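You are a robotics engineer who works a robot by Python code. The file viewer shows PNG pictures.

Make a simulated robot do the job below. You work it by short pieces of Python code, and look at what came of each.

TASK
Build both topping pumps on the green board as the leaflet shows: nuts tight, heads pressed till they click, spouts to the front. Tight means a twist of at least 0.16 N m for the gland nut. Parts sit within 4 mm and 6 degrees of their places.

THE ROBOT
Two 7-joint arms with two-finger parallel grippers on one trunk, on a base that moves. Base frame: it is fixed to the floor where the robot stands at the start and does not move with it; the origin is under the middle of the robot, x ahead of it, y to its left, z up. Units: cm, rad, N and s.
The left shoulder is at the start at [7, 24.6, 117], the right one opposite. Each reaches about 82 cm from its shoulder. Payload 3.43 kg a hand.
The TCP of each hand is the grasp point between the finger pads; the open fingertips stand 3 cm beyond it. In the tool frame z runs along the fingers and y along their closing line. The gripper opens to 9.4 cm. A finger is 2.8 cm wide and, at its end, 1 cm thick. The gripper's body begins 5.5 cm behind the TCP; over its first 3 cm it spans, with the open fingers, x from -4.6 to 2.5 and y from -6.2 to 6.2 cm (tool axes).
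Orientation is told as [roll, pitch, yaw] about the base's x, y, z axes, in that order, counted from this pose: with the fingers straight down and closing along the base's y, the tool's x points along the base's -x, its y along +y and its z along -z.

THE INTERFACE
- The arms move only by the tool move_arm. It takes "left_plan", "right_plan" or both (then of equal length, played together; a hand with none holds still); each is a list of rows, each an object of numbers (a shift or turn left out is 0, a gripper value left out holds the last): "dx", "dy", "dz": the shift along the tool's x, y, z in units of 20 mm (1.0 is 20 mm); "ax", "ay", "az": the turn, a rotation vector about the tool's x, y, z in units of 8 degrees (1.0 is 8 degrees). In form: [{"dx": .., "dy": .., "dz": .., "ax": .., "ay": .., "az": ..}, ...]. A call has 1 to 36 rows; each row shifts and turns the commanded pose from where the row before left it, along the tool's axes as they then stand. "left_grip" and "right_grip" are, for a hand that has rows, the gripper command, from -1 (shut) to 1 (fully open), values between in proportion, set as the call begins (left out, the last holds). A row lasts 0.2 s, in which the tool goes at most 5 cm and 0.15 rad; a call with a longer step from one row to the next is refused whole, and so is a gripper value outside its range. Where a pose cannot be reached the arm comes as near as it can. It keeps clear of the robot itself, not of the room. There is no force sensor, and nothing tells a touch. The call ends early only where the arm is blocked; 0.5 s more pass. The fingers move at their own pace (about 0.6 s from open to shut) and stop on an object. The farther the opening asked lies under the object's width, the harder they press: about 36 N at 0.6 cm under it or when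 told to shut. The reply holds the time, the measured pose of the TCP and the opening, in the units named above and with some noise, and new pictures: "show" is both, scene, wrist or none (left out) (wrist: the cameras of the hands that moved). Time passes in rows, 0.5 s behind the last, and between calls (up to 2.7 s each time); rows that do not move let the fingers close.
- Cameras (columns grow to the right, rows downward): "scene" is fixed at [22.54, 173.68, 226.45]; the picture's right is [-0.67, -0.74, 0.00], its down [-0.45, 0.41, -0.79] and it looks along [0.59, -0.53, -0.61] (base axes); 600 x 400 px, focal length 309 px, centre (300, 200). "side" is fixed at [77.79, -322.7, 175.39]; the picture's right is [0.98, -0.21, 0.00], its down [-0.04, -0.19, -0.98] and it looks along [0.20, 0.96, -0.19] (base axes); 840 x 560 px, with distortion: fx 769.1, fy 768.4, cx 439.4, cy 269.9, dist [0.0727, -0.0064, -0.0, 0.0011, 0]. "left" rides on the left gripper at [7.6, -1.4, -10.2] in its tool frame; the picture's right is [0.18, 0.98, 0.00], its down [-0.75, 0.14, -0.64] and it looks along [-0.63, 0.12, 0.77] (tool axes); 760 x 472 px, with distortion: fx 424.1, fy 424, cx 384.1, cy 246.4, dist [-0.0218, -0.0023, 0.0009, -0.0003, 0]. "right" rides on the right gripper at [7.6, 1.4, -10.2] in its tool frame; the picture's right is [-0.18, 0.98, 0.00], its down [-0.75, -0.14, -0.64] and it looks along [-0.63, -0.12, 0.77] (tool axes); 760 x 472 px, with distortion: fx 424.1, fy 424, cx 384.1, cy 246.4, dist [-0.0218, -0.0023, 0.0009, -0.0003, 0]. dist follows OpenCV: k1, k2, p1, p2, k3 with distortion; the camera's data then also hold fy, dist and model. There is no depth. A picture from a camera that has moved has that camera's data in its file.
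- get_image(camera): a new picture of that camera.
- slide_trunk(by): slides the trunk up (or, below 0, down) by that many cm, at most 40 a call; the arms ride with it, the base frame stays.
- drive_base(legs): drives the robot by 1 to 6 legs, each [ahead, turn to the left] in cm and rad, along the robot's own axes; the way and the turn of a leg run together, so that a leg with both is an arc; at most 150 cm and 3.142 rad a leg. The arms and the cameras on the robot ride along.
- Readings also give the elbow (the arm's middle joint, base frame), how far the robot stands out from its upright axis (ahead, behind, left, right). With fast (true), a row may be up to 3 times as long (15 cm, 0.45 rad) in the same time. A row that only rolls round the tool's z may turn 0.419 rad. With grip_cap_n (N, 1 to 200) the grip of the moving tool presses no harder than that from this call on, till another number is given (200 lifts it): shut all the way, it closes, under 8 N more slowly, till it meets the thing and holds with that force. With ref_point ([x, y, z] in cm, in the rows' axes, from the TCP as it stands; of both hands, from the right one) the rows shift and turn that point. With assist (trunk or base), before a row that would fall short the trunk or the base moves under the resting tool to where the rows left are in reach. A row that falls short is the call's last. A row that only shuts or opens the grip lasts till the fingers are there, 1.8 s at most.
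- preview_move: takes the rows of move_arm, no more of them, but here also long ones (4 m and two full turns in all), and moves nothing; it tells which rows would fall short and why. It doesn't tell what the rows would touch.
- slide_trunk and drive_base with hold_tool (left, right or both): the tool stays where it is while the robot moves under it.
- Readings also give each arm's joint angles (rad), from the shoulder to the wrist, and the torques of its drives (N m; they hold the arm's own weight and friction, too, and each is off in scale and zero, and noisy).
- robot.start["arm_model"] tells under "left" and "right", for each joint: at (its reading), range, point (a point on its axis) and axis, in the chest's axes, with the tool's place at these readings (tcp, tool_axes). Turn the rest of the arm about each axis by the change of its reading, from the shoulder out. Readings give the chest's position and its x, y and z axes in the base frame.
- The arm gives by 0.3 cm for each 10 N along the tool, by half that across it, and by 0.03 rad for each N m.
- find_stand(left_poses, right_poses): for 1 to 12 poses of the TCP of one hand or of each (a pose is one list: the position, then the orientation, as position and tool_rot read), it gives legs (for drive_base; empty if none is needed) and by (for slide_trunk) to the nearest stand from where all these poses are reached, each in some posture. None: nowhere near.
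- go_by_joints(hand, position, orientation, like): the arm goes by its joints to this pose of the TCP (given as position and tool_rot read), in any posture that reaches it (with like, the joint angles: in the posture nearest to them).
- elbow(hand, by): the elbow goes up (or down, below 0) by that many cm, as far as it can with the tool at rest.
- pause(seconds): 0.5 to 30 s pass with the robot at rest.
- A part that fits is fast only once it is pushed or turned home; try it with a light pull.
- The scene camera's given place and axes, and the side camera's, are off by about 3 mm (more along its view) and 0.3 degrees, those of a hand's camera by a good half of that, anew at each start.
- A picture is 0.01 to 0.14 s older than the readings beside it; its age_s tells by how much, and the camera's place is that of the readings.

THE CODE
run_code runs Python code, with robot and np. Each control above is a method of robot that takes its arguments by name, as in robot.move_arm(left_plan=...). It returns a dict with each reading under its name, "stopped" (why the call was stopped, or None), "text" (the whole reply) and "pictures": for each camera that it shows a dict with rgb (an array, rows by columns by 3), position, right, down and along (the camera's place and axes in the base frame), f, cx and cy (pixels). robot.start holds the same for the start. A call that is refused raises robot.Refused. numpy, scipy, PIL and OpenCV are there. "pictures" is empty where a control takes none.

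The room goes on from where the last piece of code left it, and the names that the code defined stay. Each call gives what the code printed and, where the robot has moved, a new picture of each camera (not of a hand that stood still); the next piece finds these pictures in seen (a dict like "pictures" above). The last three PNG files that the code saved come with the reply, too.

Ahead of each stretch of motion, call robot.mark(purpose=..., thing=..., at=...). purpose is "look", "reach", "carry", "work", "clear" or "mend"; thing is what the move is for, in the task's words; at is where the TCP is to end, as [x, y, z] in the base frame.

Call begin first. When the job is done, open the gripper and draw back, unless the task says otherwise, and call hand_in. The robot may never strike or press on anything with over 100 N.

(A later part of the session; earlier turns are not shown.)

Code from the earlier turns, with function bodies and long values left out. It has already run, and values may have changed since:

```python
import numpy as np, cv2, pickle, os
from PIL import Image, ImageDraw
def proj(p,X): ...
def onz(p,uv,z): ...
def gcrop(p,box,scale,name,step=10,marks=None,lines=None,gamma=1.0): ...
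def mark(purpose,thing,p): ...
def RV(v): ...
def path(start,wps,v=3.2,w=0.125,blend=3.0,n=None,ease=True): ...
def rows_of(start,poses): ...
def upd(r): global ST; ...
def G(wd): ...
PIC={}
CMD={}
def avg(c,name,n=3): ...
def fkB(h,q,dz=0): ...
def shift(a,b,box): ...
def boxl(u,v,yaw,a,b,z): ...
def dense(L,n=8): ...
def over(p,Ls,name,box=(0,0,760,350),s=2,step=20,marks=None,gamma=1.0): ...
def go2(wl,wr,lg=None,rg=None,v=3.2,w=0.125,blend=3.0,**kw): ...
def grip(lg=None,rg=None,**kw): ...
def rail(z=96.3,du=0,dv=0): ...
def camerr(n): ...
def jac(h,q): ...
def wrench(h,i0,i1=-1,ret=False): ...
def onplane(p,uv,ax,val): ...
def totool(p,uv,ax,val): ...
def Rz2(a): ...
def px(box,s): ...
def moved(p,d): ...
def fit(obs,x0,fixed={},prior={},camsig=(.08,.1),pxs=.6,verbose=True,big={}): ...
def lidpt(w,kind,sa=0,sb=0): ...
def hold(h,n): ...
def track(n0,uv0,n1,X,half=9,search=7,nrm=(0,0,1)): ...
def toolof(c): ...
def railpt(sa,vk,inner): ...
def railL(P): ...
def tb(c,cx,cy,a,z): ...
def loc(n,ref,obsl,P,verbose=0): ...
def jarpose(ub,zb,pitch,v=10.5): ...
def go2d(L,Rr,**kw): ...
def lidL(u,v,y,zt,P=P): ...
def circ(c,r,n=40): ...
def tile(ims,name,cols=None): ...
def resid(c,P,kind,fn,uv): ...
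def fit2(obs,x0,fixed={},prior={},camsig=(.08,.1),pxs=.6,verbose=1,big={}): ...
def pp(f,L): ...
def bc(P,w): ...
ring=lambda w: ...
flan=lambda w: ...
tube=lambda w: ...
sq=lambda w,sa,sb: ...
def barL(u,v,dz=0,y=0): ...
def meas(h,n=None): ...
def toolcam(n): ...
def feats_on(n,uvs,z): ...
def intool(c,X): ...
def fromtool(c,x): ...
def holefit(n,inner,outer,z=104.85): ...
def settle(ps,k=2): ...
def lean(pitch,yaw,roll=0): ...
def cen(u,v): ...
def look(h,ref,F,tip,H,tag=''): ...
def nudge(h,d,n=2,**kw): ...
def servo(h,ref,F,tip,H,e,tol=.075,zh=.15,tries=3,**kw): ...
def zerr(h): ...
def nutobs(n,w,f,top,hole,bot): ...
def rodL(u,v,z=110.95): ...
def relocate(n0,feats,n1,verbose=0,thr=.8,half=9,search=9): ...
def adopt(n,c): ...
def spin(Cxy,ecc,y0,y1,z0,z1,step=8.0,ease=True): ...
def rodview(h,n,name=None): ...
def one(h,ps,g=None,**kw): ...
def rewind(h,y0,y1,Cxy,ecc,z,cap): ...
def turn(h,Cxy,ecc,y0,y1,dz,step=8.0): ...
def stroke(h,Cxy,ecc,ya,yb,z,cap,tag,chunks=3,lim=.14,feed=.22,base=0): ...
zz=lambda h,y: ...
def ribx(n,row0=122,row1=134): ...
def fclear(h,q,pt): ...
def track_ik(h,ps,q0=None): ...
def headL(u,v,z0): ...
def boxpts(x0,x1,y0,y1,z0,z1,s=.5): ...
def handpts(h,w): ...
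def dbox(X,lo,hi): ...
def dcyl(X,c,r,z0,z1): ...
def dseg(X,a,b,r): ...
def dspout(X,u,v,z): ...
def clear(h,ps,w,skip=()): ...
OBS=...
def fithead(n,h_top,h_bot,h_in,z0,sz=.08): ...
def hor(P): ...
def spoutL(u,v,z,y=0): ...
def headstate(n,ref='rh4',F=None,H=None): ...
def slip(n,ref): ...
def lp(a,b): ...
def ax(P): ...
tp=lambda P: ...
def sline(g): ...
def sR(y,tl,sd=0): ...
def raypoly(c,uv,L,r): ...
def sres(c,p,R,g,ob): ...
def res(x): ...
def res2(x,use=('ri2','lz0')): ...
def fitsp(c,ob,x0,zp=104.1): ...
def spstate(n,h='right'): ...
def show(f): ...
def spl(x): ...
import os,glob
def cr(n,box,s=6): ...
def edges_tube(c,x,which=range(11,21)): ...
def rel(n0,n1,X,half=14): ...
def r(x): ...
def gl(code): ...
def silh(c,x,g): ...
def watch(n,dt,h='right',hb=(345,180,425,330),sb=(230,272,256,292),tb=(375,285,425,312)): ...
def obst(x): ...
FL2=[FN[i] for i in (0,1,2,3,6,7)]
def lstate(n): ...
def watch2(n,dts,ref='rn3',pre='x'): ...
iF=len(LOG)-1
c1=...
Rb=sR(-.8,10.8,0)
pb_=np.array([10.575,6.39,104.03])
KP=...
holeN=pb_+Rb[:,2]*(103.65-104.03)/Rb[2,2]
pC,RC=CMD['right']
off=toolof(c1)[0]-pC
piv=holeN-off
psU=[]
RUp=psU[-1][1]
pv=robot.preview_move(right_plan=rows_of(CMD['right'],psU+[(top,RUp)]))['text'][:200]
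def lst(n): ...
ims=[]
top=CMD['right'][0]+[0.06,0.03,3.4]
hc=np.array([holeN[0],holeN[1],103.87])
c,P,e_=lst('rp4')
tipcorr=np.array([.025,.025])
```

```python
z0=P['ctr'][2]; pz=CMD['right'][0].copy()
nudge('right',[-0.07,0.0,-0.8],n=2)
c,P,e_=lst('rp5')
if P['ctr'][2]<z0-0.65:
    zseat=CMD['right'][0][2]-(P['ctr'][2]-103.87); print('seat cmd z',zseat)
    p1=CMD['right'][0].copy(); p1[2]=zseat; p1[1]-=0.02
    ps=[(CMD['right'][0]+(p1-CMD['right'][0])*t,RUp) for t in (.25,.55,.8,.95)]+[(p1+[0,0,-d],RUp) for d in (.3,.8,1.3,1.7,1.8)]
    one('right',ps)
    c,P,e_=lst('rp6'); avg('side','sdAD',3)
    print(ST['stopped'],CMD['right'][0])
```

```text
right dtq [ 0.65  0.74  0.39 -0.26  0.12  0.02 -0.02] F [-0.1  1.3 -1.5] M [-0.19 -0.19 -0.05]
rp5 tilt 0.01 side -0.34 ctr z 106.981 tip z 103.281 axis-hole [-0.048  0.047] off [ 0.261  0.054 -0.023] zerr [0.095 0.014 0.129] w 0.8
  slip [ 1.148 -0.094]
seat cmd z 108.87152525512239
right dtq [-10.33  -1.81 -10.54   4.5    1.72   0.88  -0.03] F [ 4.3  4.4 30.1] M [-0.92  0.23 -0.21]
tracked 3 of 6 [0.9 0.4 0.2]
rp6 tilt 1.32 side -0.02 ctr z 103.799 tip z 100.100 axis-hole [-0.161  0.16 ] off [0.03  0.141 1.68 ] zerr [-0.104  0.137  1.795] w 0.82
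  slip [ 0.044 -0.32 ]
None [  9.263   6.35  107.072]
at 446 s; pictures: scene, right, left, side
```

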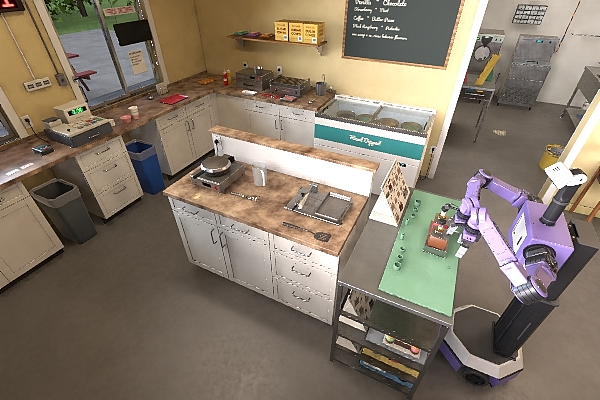

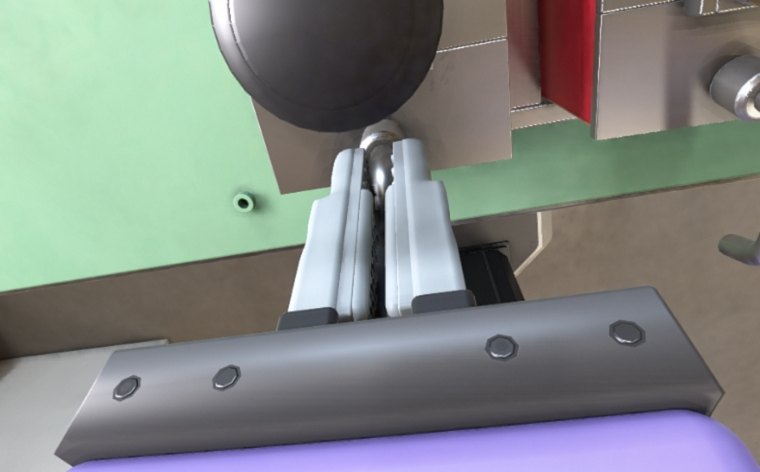

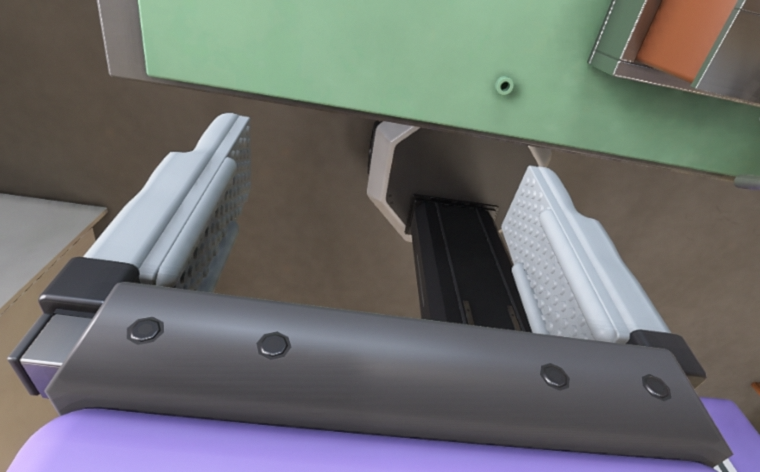

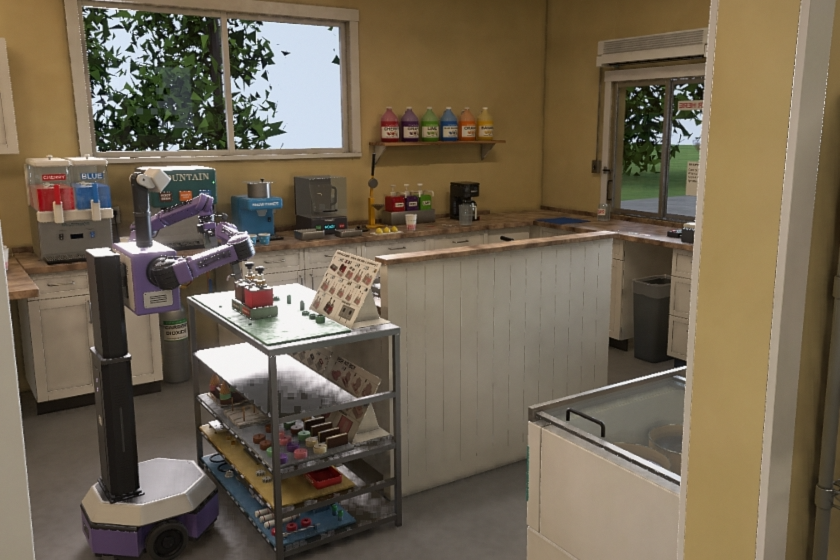

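```python
mark('work','chocolate spout',[CMD['right'][0][0],CMD['right'][0][1],zseat])
nudge('right',[0.05,0,-0.55],n=1)
F=wrench('right',iF,ret=True); print(zerr('right'))
p1=np.array([9.263,6.35,zseat-0.12])
one('right',[(CMD['right'][0]+(p1-CMD['right'][0])*t,RUp) for t in (.35,.75,1)])
c,P,e_=lst('rp7'); avg('side','sdAE',3)
gcrop(c,(345,100,425,210),10,'a.png',10)
```

```text
right dtq [-11.5   -1.65 -12.23   4.04   1.27   0.75  -0.01] F [ 1.8  3.6 34.5] M [-0.89  0.36 -0.18]
[-0.331 -0.006  1.994]
right dtq [ 1.55  1.06  0.61 -0.61 -0.29 -0.16 -0.02] F [-1.2  1.2 -2.5] M [-0.17 -0.01 -0.05]
tracked 3 of 6 [0.8 0.3 0.3]
rp7 tilt -0.30 side -0.30 ctr z 103.780 tip z 100.080 axis-hole [-0.41   0.103] off [-0.074  0.105  0.013] zerr [-0.106  0.022  0.139] w 0.81
  slip [-0.752 -1.656]
at 448 s; pictures: scene, side, a.png
```

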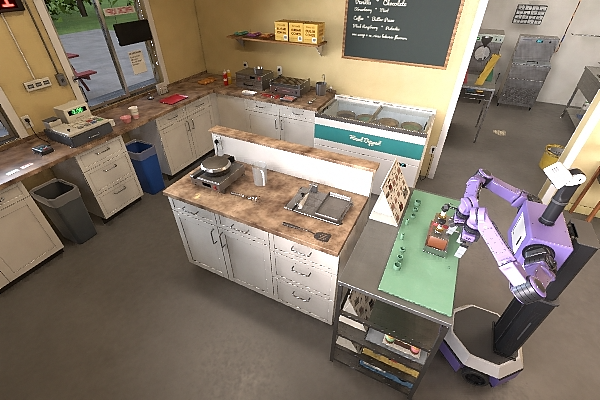

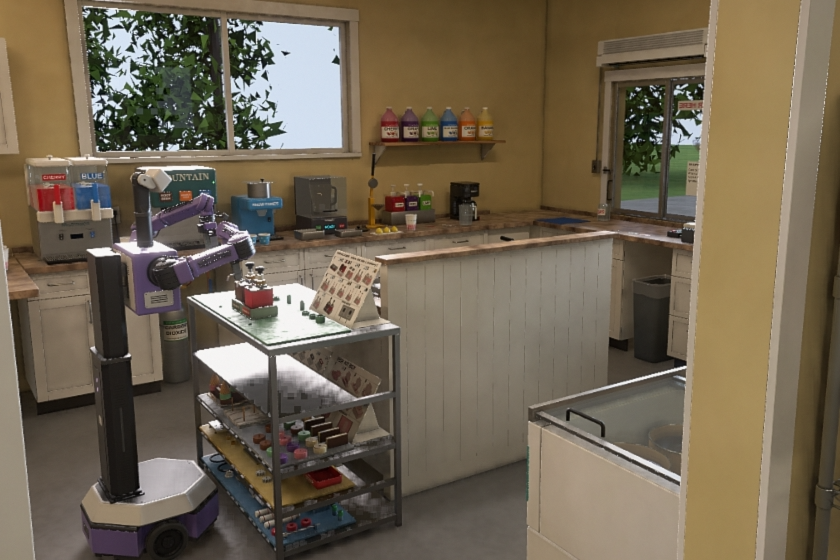

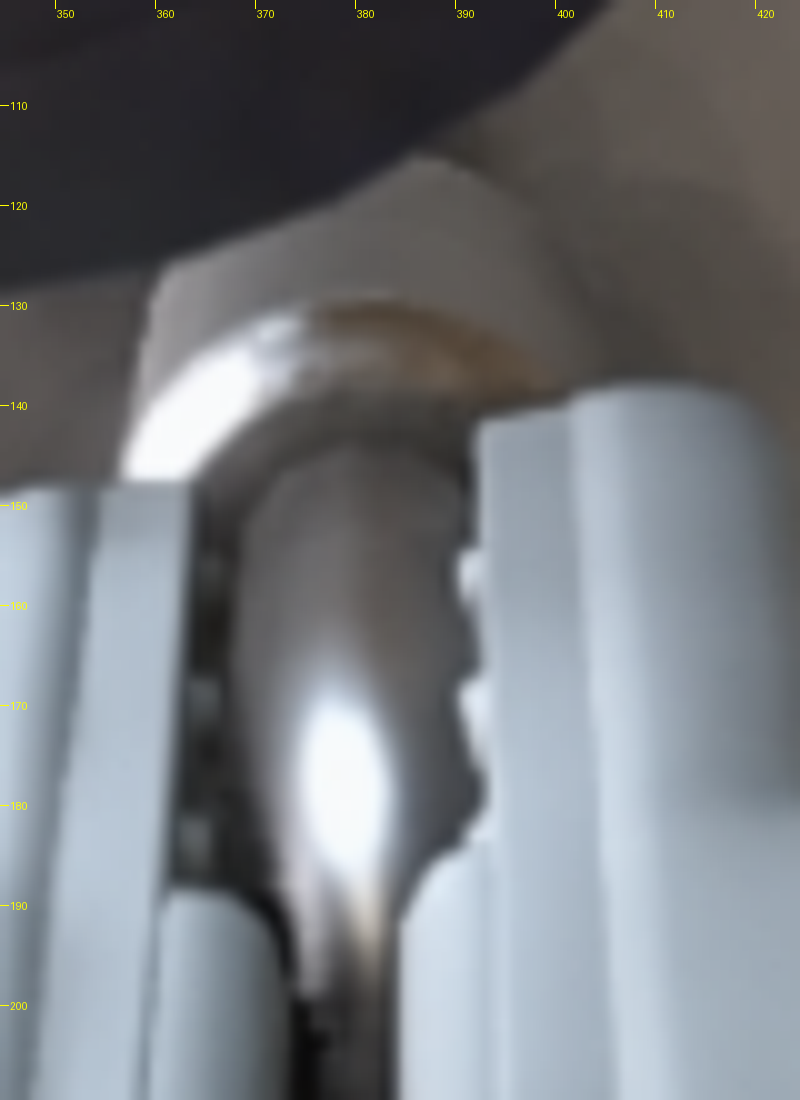

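```python
pC,RC=CMD['right']; off=toolof(c)[0]-pC; piv=holeN-off
psD=[]
for t in [.4,.8,1.0]:
    Rr_=RV(np.radians([0,-3.3*t,0])); psD.append((piv+Rr_@(pC-piv)+np.array([-.08,0,.06])*t,Rr_@RC))
print(psD[-1][0])
mark('carry','chocolate spout',psD[-1][0])
one('right',psD)
avg('right','rp8'); wrench('right',iF); print(zerr('right'))
mark('clear','chocolate spout',psD[-1][0])
one('right',[CMD['right']],g=G(3.0))
watch2(5,[.5,1,2,4],ref='rp8',pre='y')
avg('right','rp9',4); c=relocate('rn0',FL2,'rp9',verbose=1,thr=.6)
over(c,spl([10.575,6.39,104.03,-.8,10.8,0]),'b.png',box=(340,110,450,325),s=6)
```

```text
[  8.891   6.35  108.719]
right dtq [ 1.5   0.98  0.68 -0.86 -0.32 -0.12  0.  ] F [-1.7  0.6 -2.6] M [-0.12 -0.11 -0.03]
[-0.04  -0.007  0.134]
449.5 lid [-0.13, 2.72] sleeve vs held [1.52, 1.84] sleeve vs first [-0.0, 0.0] nozzle [-0.0, 0.0]
450.0 lid [0.14, 2.61] sleeve vs held [2.27, 1.55] sleeve vs first [0.66, -0.2] nozzle [0.63, 0.02]
451.0 lid [0.65, 2.63] sleeve vs held [2.36, 1.58] sleeve vs first [0.82, -0.18] nozzle [0.65, 0.03]
453.0 lid [0.61, 2.41] sleeve vs held [2.87, 1.32] sleeve vs first [0.77, -0.17] nozzle [0.62, 0.04]
457.0 lid [0.4, 2.69] sleeve vs held [2.26, 1.69] sleeve vs first [0.73, -0.12] nozzle [0.6, 0.04]
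tracked 5 of 6 [0.5 1.1 0.6 0.7 0.5]
at 457 s; pictures: scene, right, side, a.png, b.png
```

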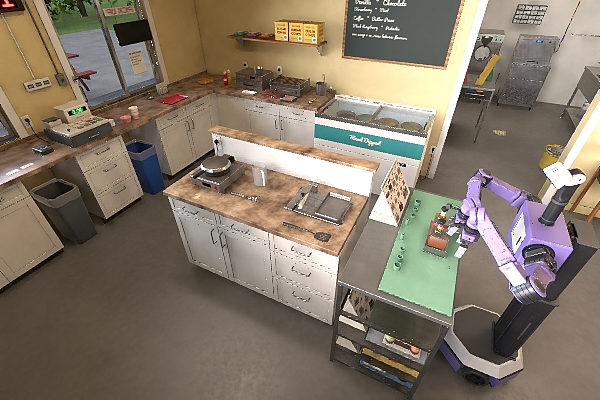

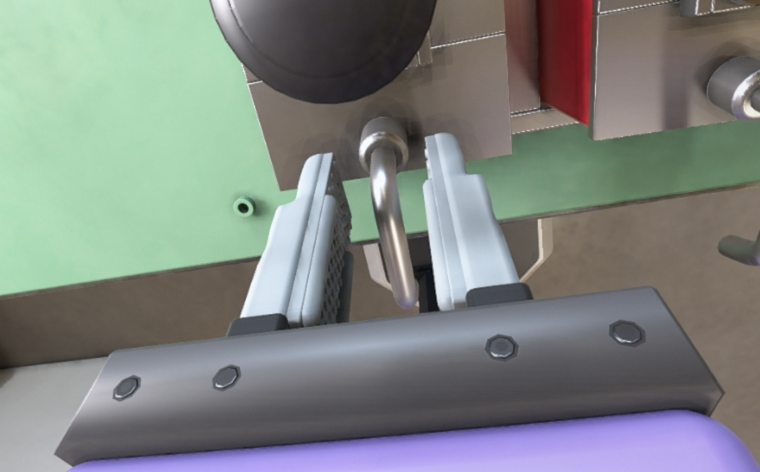

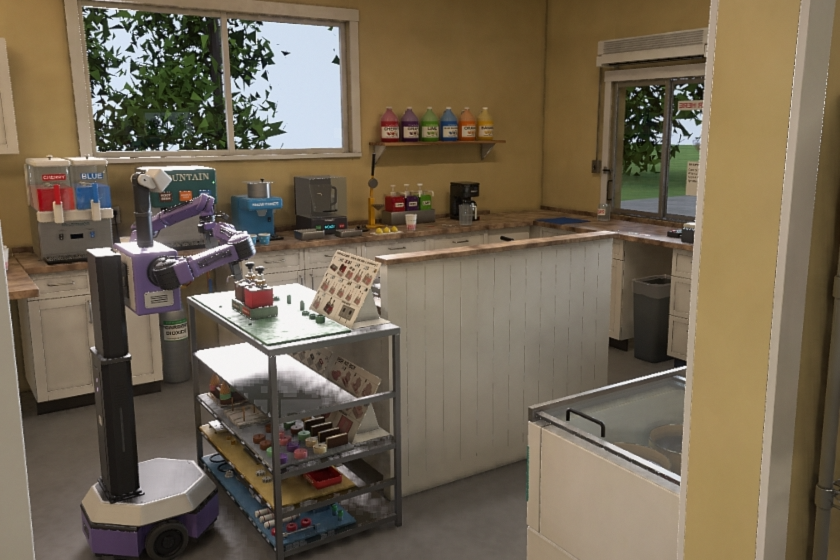

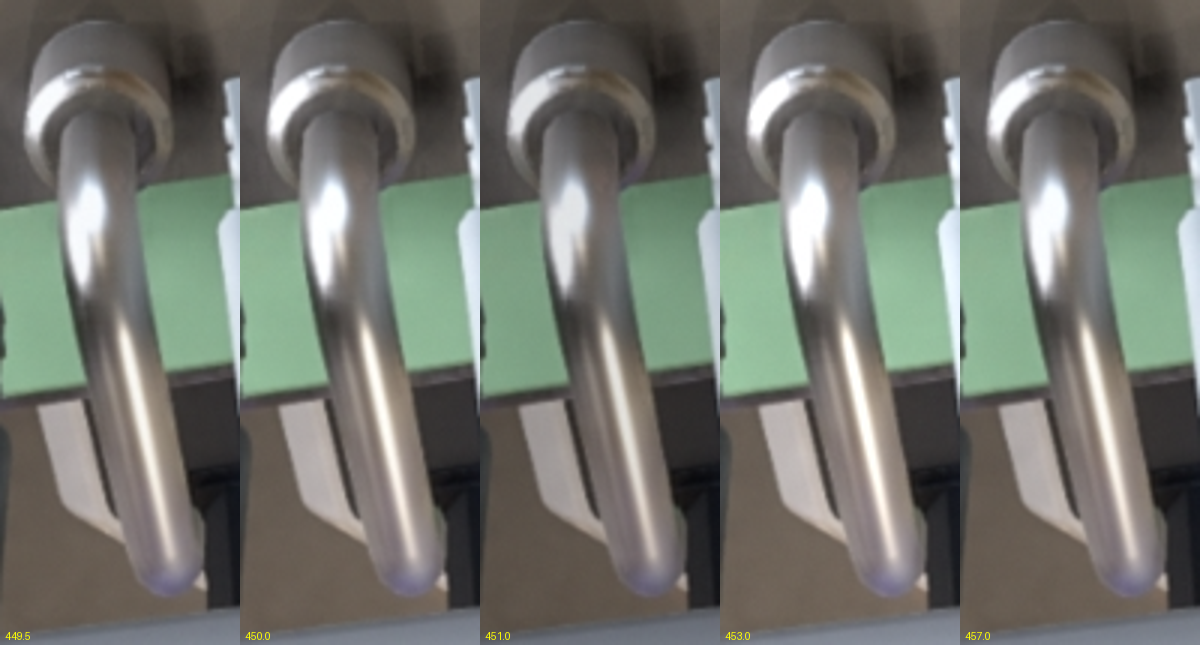

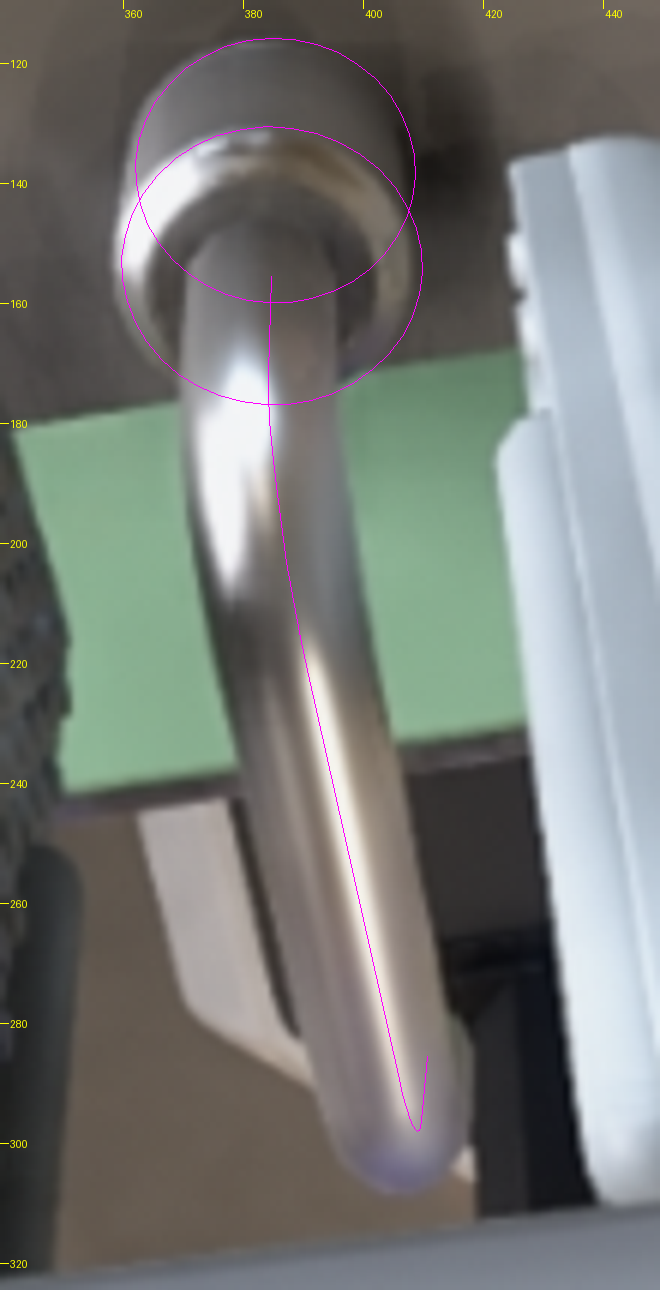

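```python
OBS['spLn']=obst([10.45,6.28,104.03,-1,10.8,0])
pC,RC=CMD['right']; Rend=lean(-31,179); pend=np.array([4.0,-12.0,126.0])
assert abs(Rend[0,0]-np.cos(np.radians(31)))<.01
ps=path(CMD['right'],[(pC-RC[:,2]*7.5,RC),(pend,Rend)],v=2.6,blend=2.5); assert len(ps)<20
pv=robot.preview_move(right_plan=rows_of(CMD['right'],ps))['text'][:200]; print(len(ps),pv); assert 'every row' in pv
clear('right',ps,9.4,skip=('spL','spR','spL2')); clear('right',ps[:3],3.0,skip=('spL','spR','spL2'))
mark('clear','chocolate spout',pend)
one('right',ps,g=1)
avg('right','fin0',4); avg('side','sdFin',4)
print(ST['stopped'],zerr('right'),ST['right_gripper_width'],ST['left_gripper_width'])
Image.fromarray(PIC['fin0']['rgb']).crop((60,0,560,300)).resize((1900,1140),Image.BICUBIC).save('a.png')
gcrop(PIC['sdFin'],(205,245,335,335),13,'b.png',10)
```

```text
14 every row is in reach
right []
right [((1.02, 0), ('fing', 'spLn')), ((1.81, 0), ('fing', 'nutL'))]
None [ 0.001 -0.108  0.186] 9.35 9.42
at 460 s; pictures: scene, right, side, a.png, b.png
```

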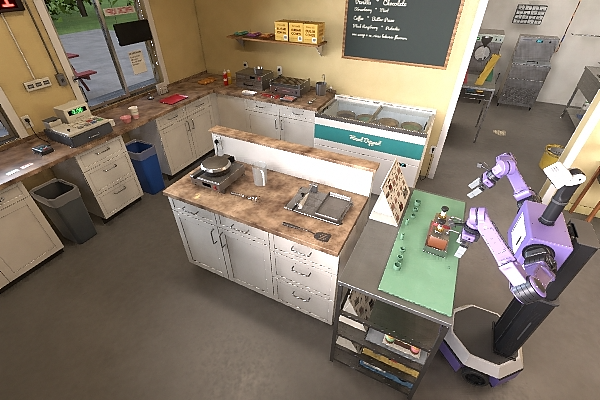

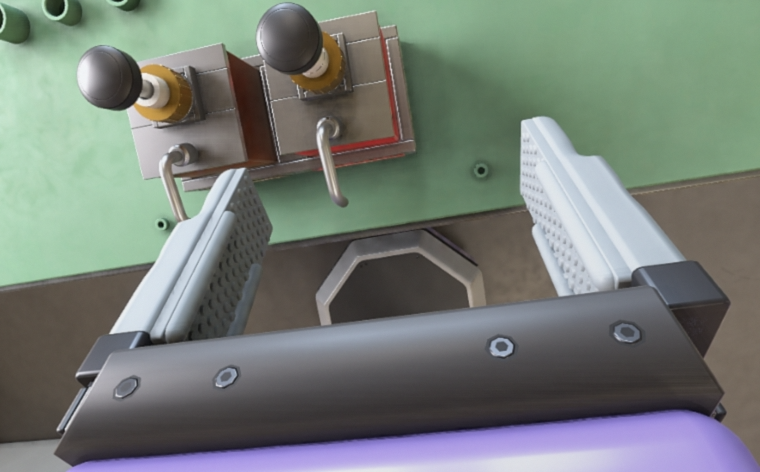

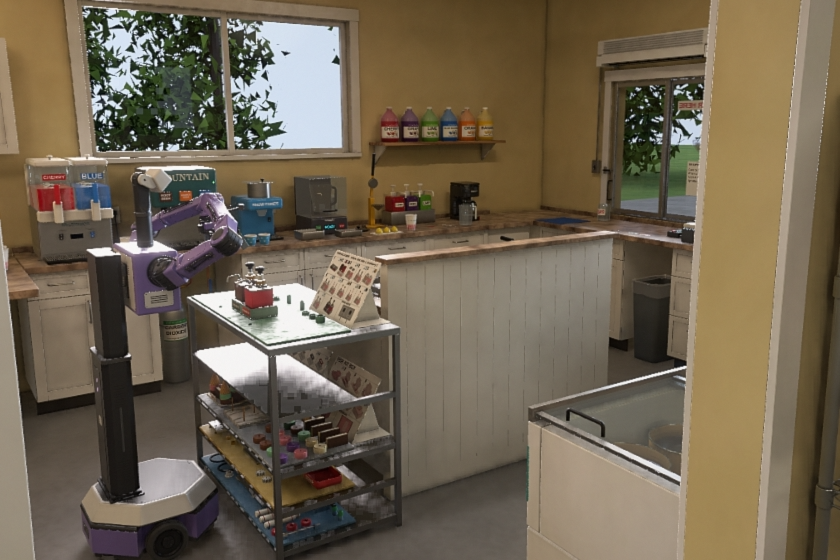

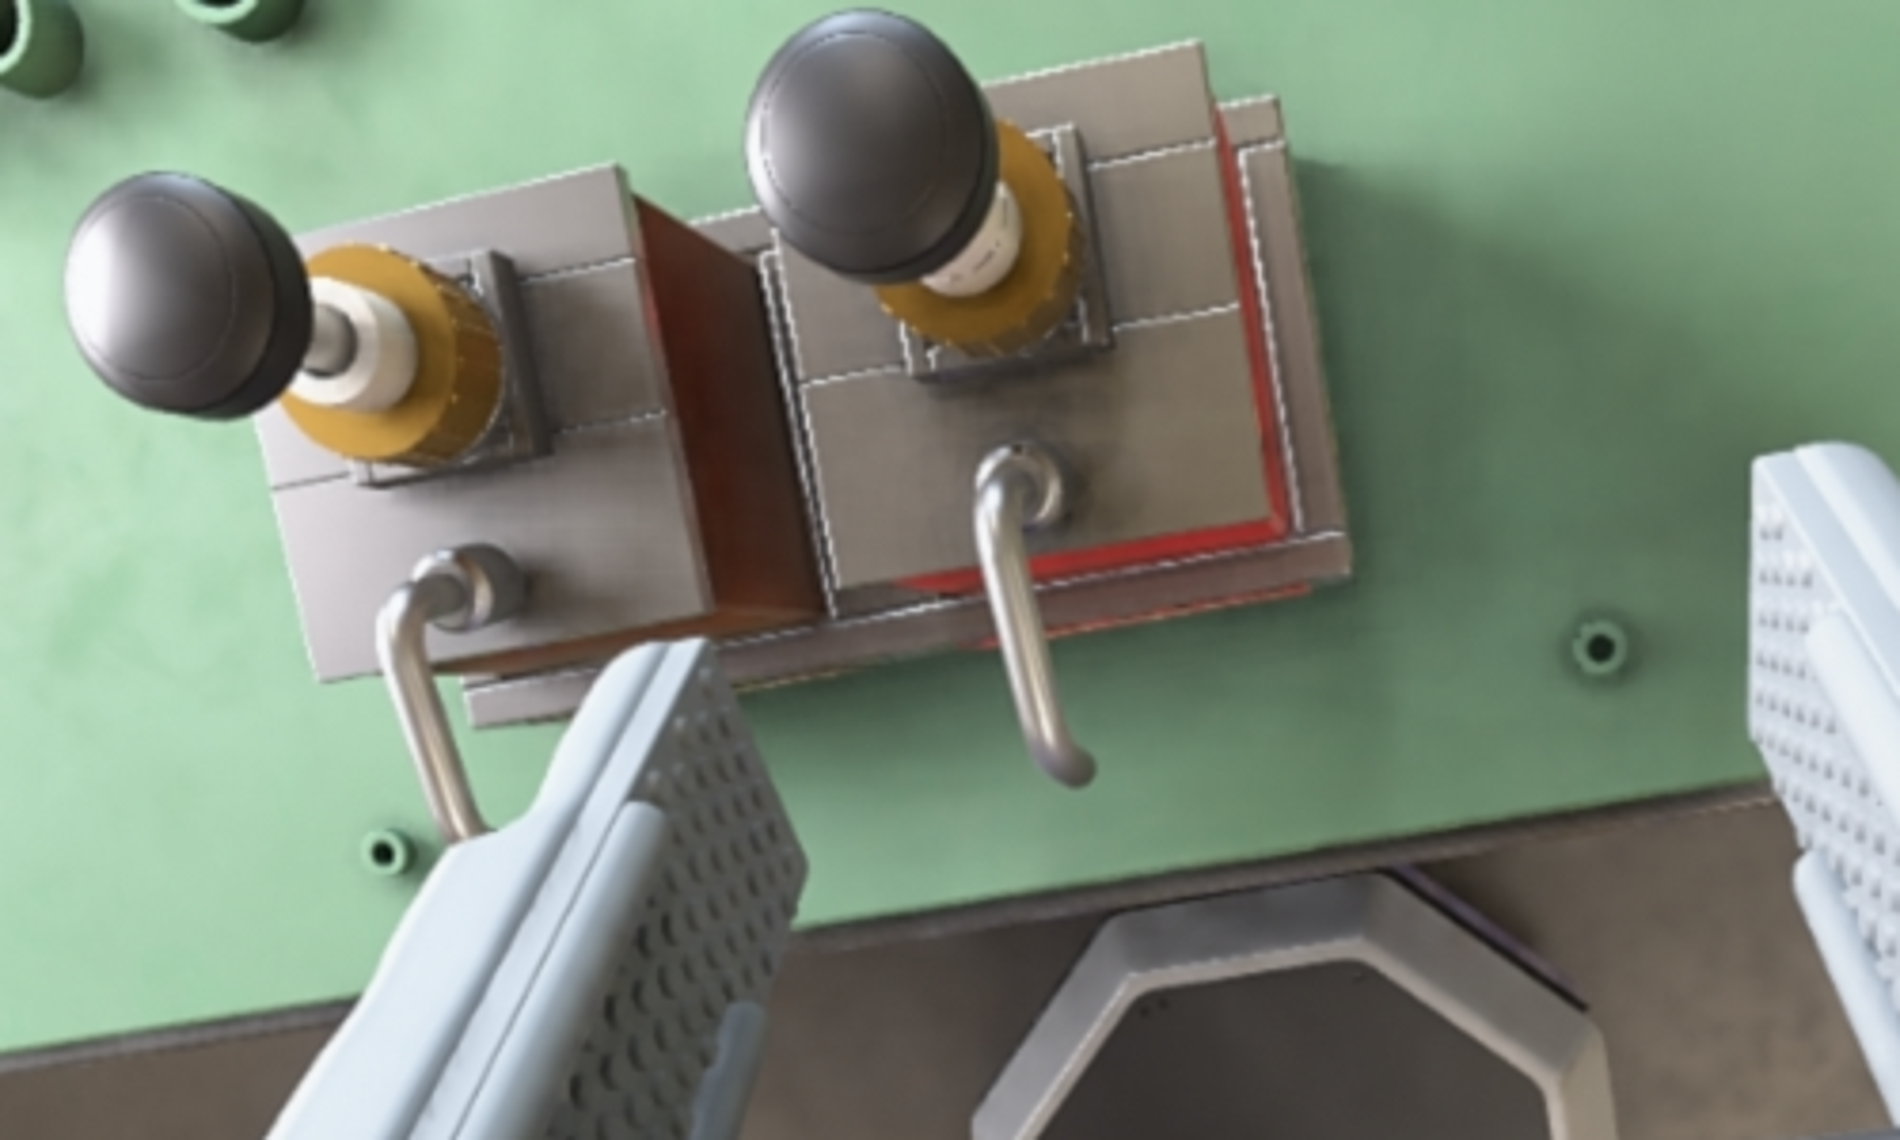

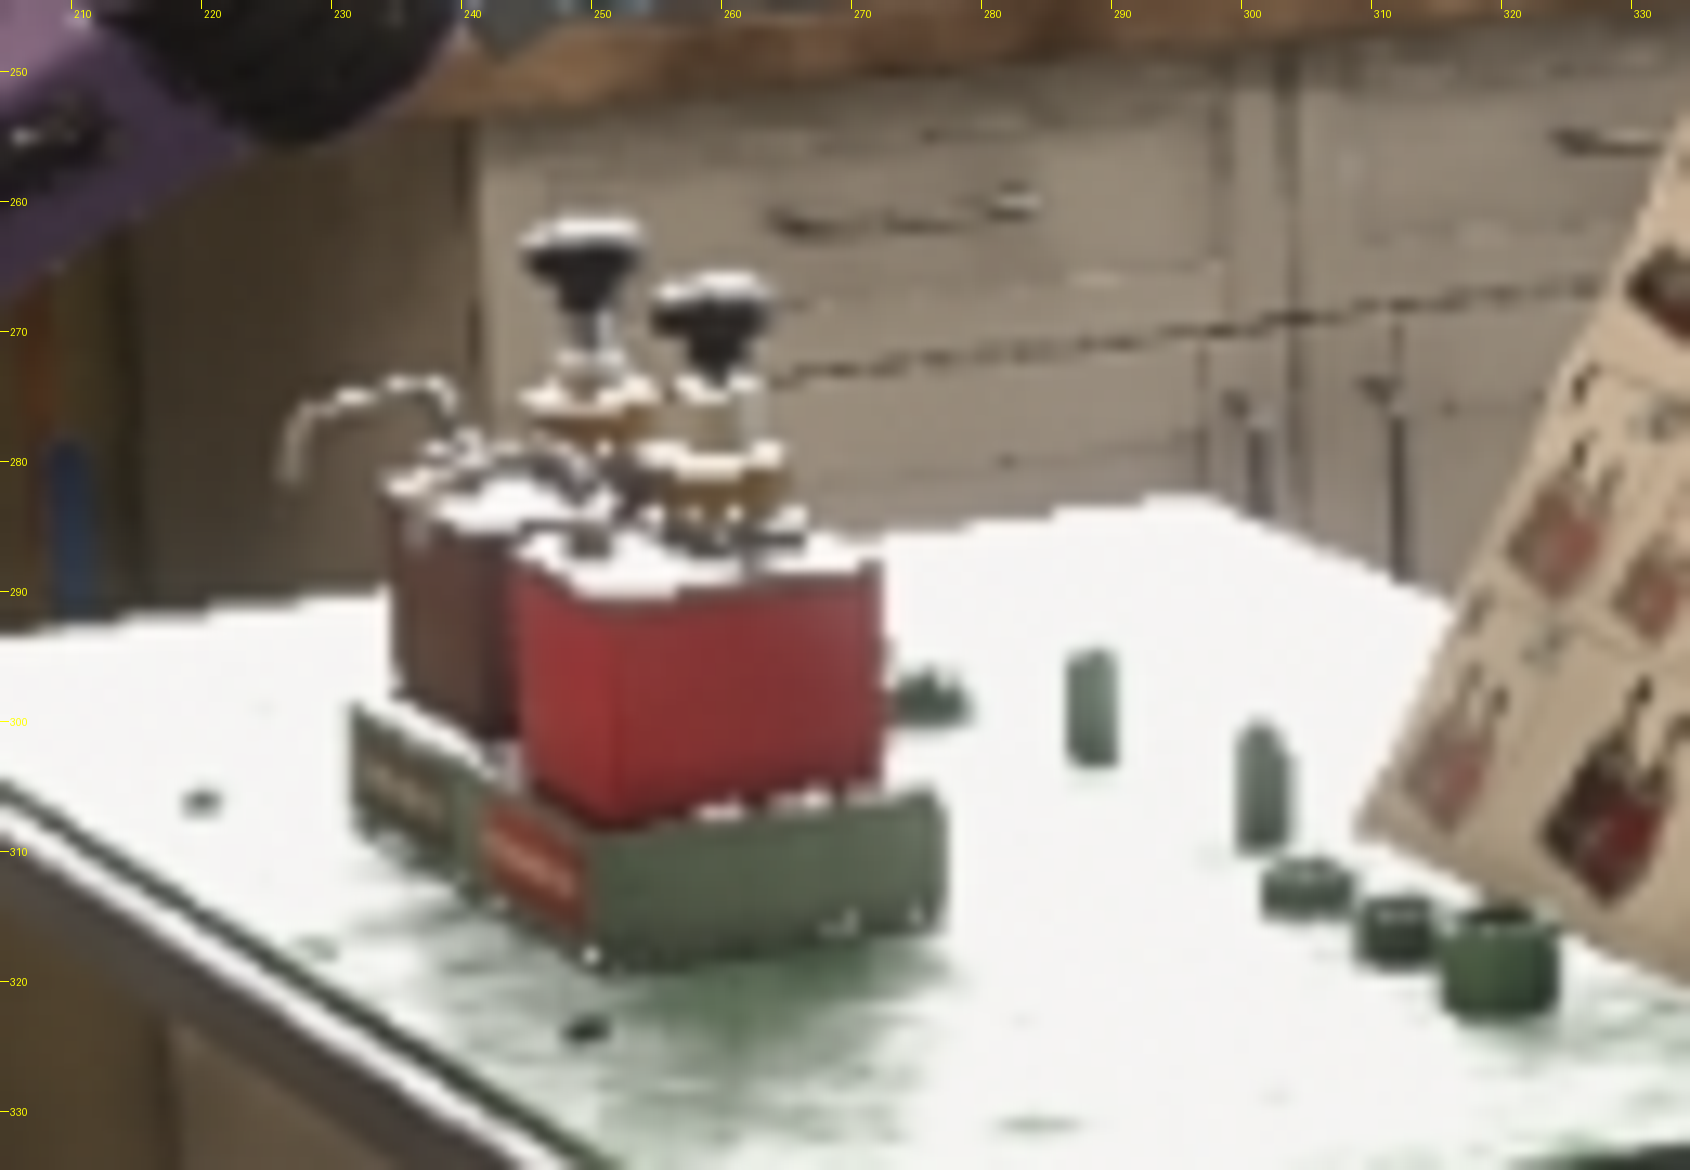

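```python
c=PIC['fin0']; f3_=lambda q:np.array([60+q[0]/3.8,q[1]/3.8])
K=lambda q,z:onz(c,f3_(q),z)
L4=[K(q,103.87) for q in [(317,682),(700,612),(616,163)]]; R4_=[K(q,103.87) for q in [(838,588),(1271,516),(1199,41)]]
for nm,Q in (('chocolate lid',L4),('strawberry lid',R4_)):
    d=Q[0]-Q[1]; e=Q[2]-Q[1]; print(nm,'centre',((Q[0]+Q[2])/2)[:2].round(2),'size',np.linalg.norm(d).round(2),np.linalg.norm(e).round(2),'yaw',np.degrees(np.arctan2(-d[0],d[1])).round(1),np.degrees(np.arctan2(e[1],e[0])).round(1))
zr=96.0
for zr in (95.5,96.5):
    Q=[K(q,zr) for q in [(465,692),(1345,562),(1276,96)]]; d=Q[0]-Q[1]; print('rail',zr,((Q[0]+Q[2])/2)[:2].round(2),np.degrees(np.arctan2(-d[0],d[1])).round(1))
for nm,x0_ in (('chocolate',[10.5,6.3,104.03,-1,10.8,0]),('strawberry',[10.47,-6.44,104.02,-.5,10.5,0])):
    print(nm,proj(c,np.array(x0_[:3])))
over(c,spl([10.5,6.3,104.03,-1,10.8,0])+spl([10.47,-6.44,104.02,-.5,10.5,0]),'a.png',box=(130,95,380,235),s=7)
```

```text
chocolate lid centre [13.92  6.1 ] size 9.47 9.59 yaw -0.6 -1.5
strawberry lid centre [13.72 -6.62] size 9.63 9.59 yaw -1.2 -0.8
rail 95.5 [14.44 -0.1 ] -2.0
rail 96.5 [14.23 -0.41] -2.0
chocolate [187.304 154.534]
strawberry [331.217 126.367]
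at 460 s; pictures: a.png
```

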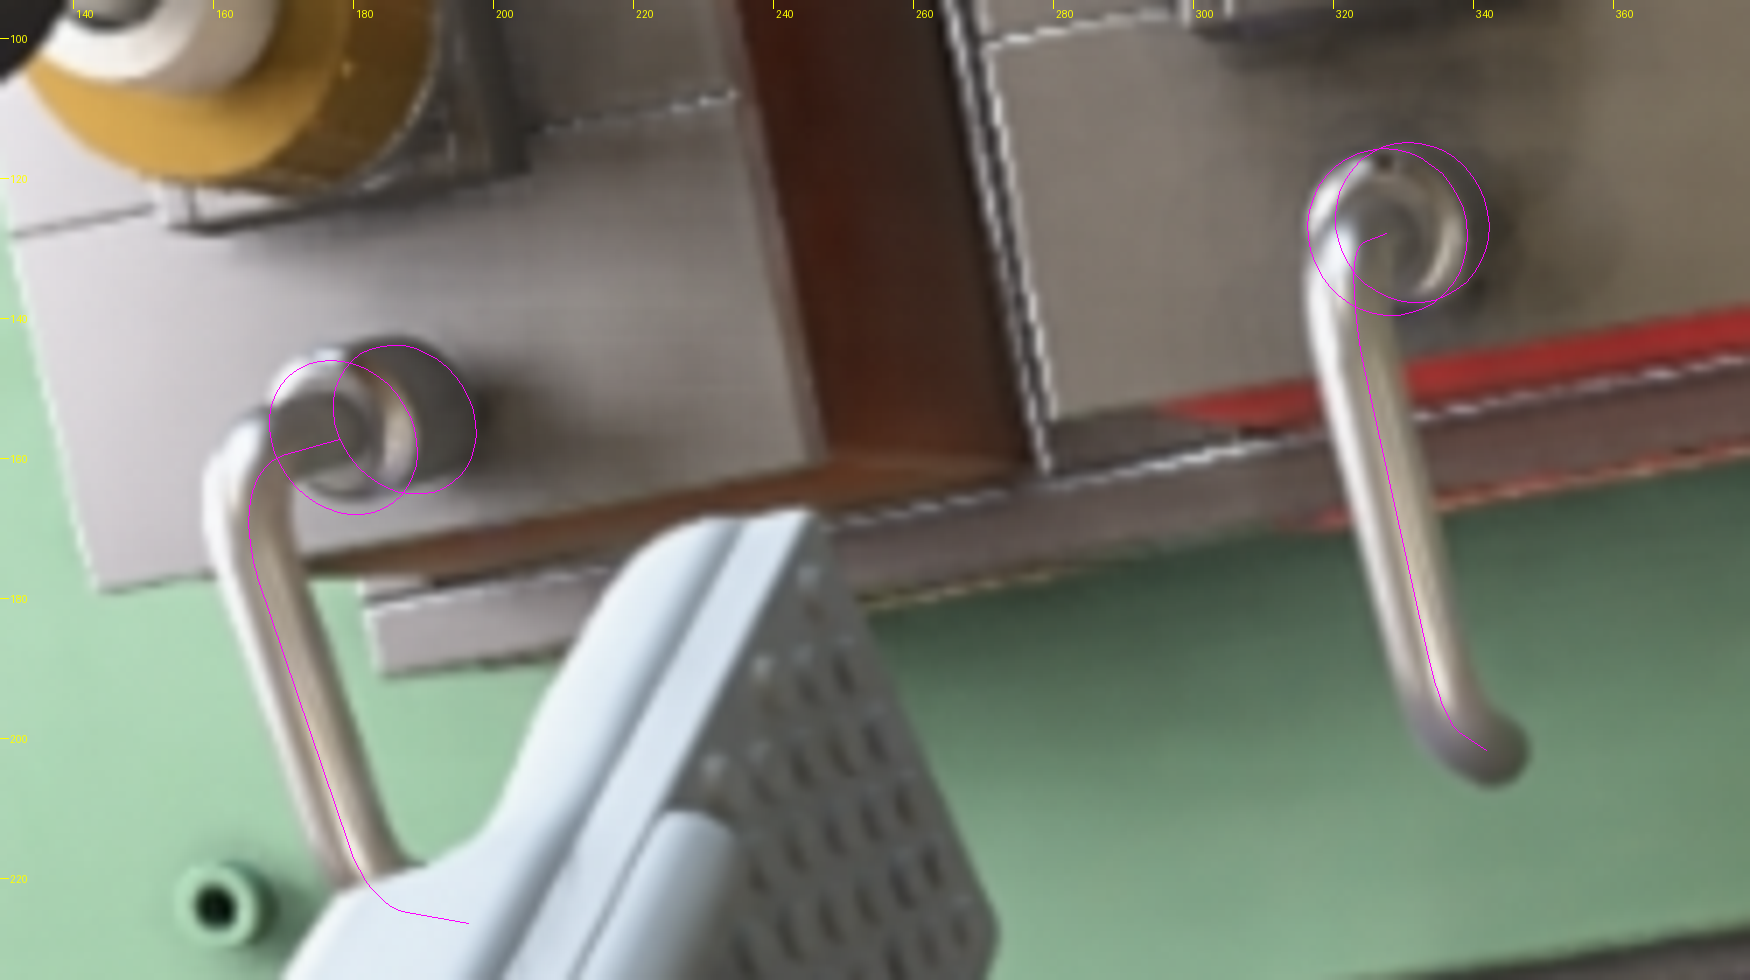

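Request:
hand_in()

```text
Handed in.
```

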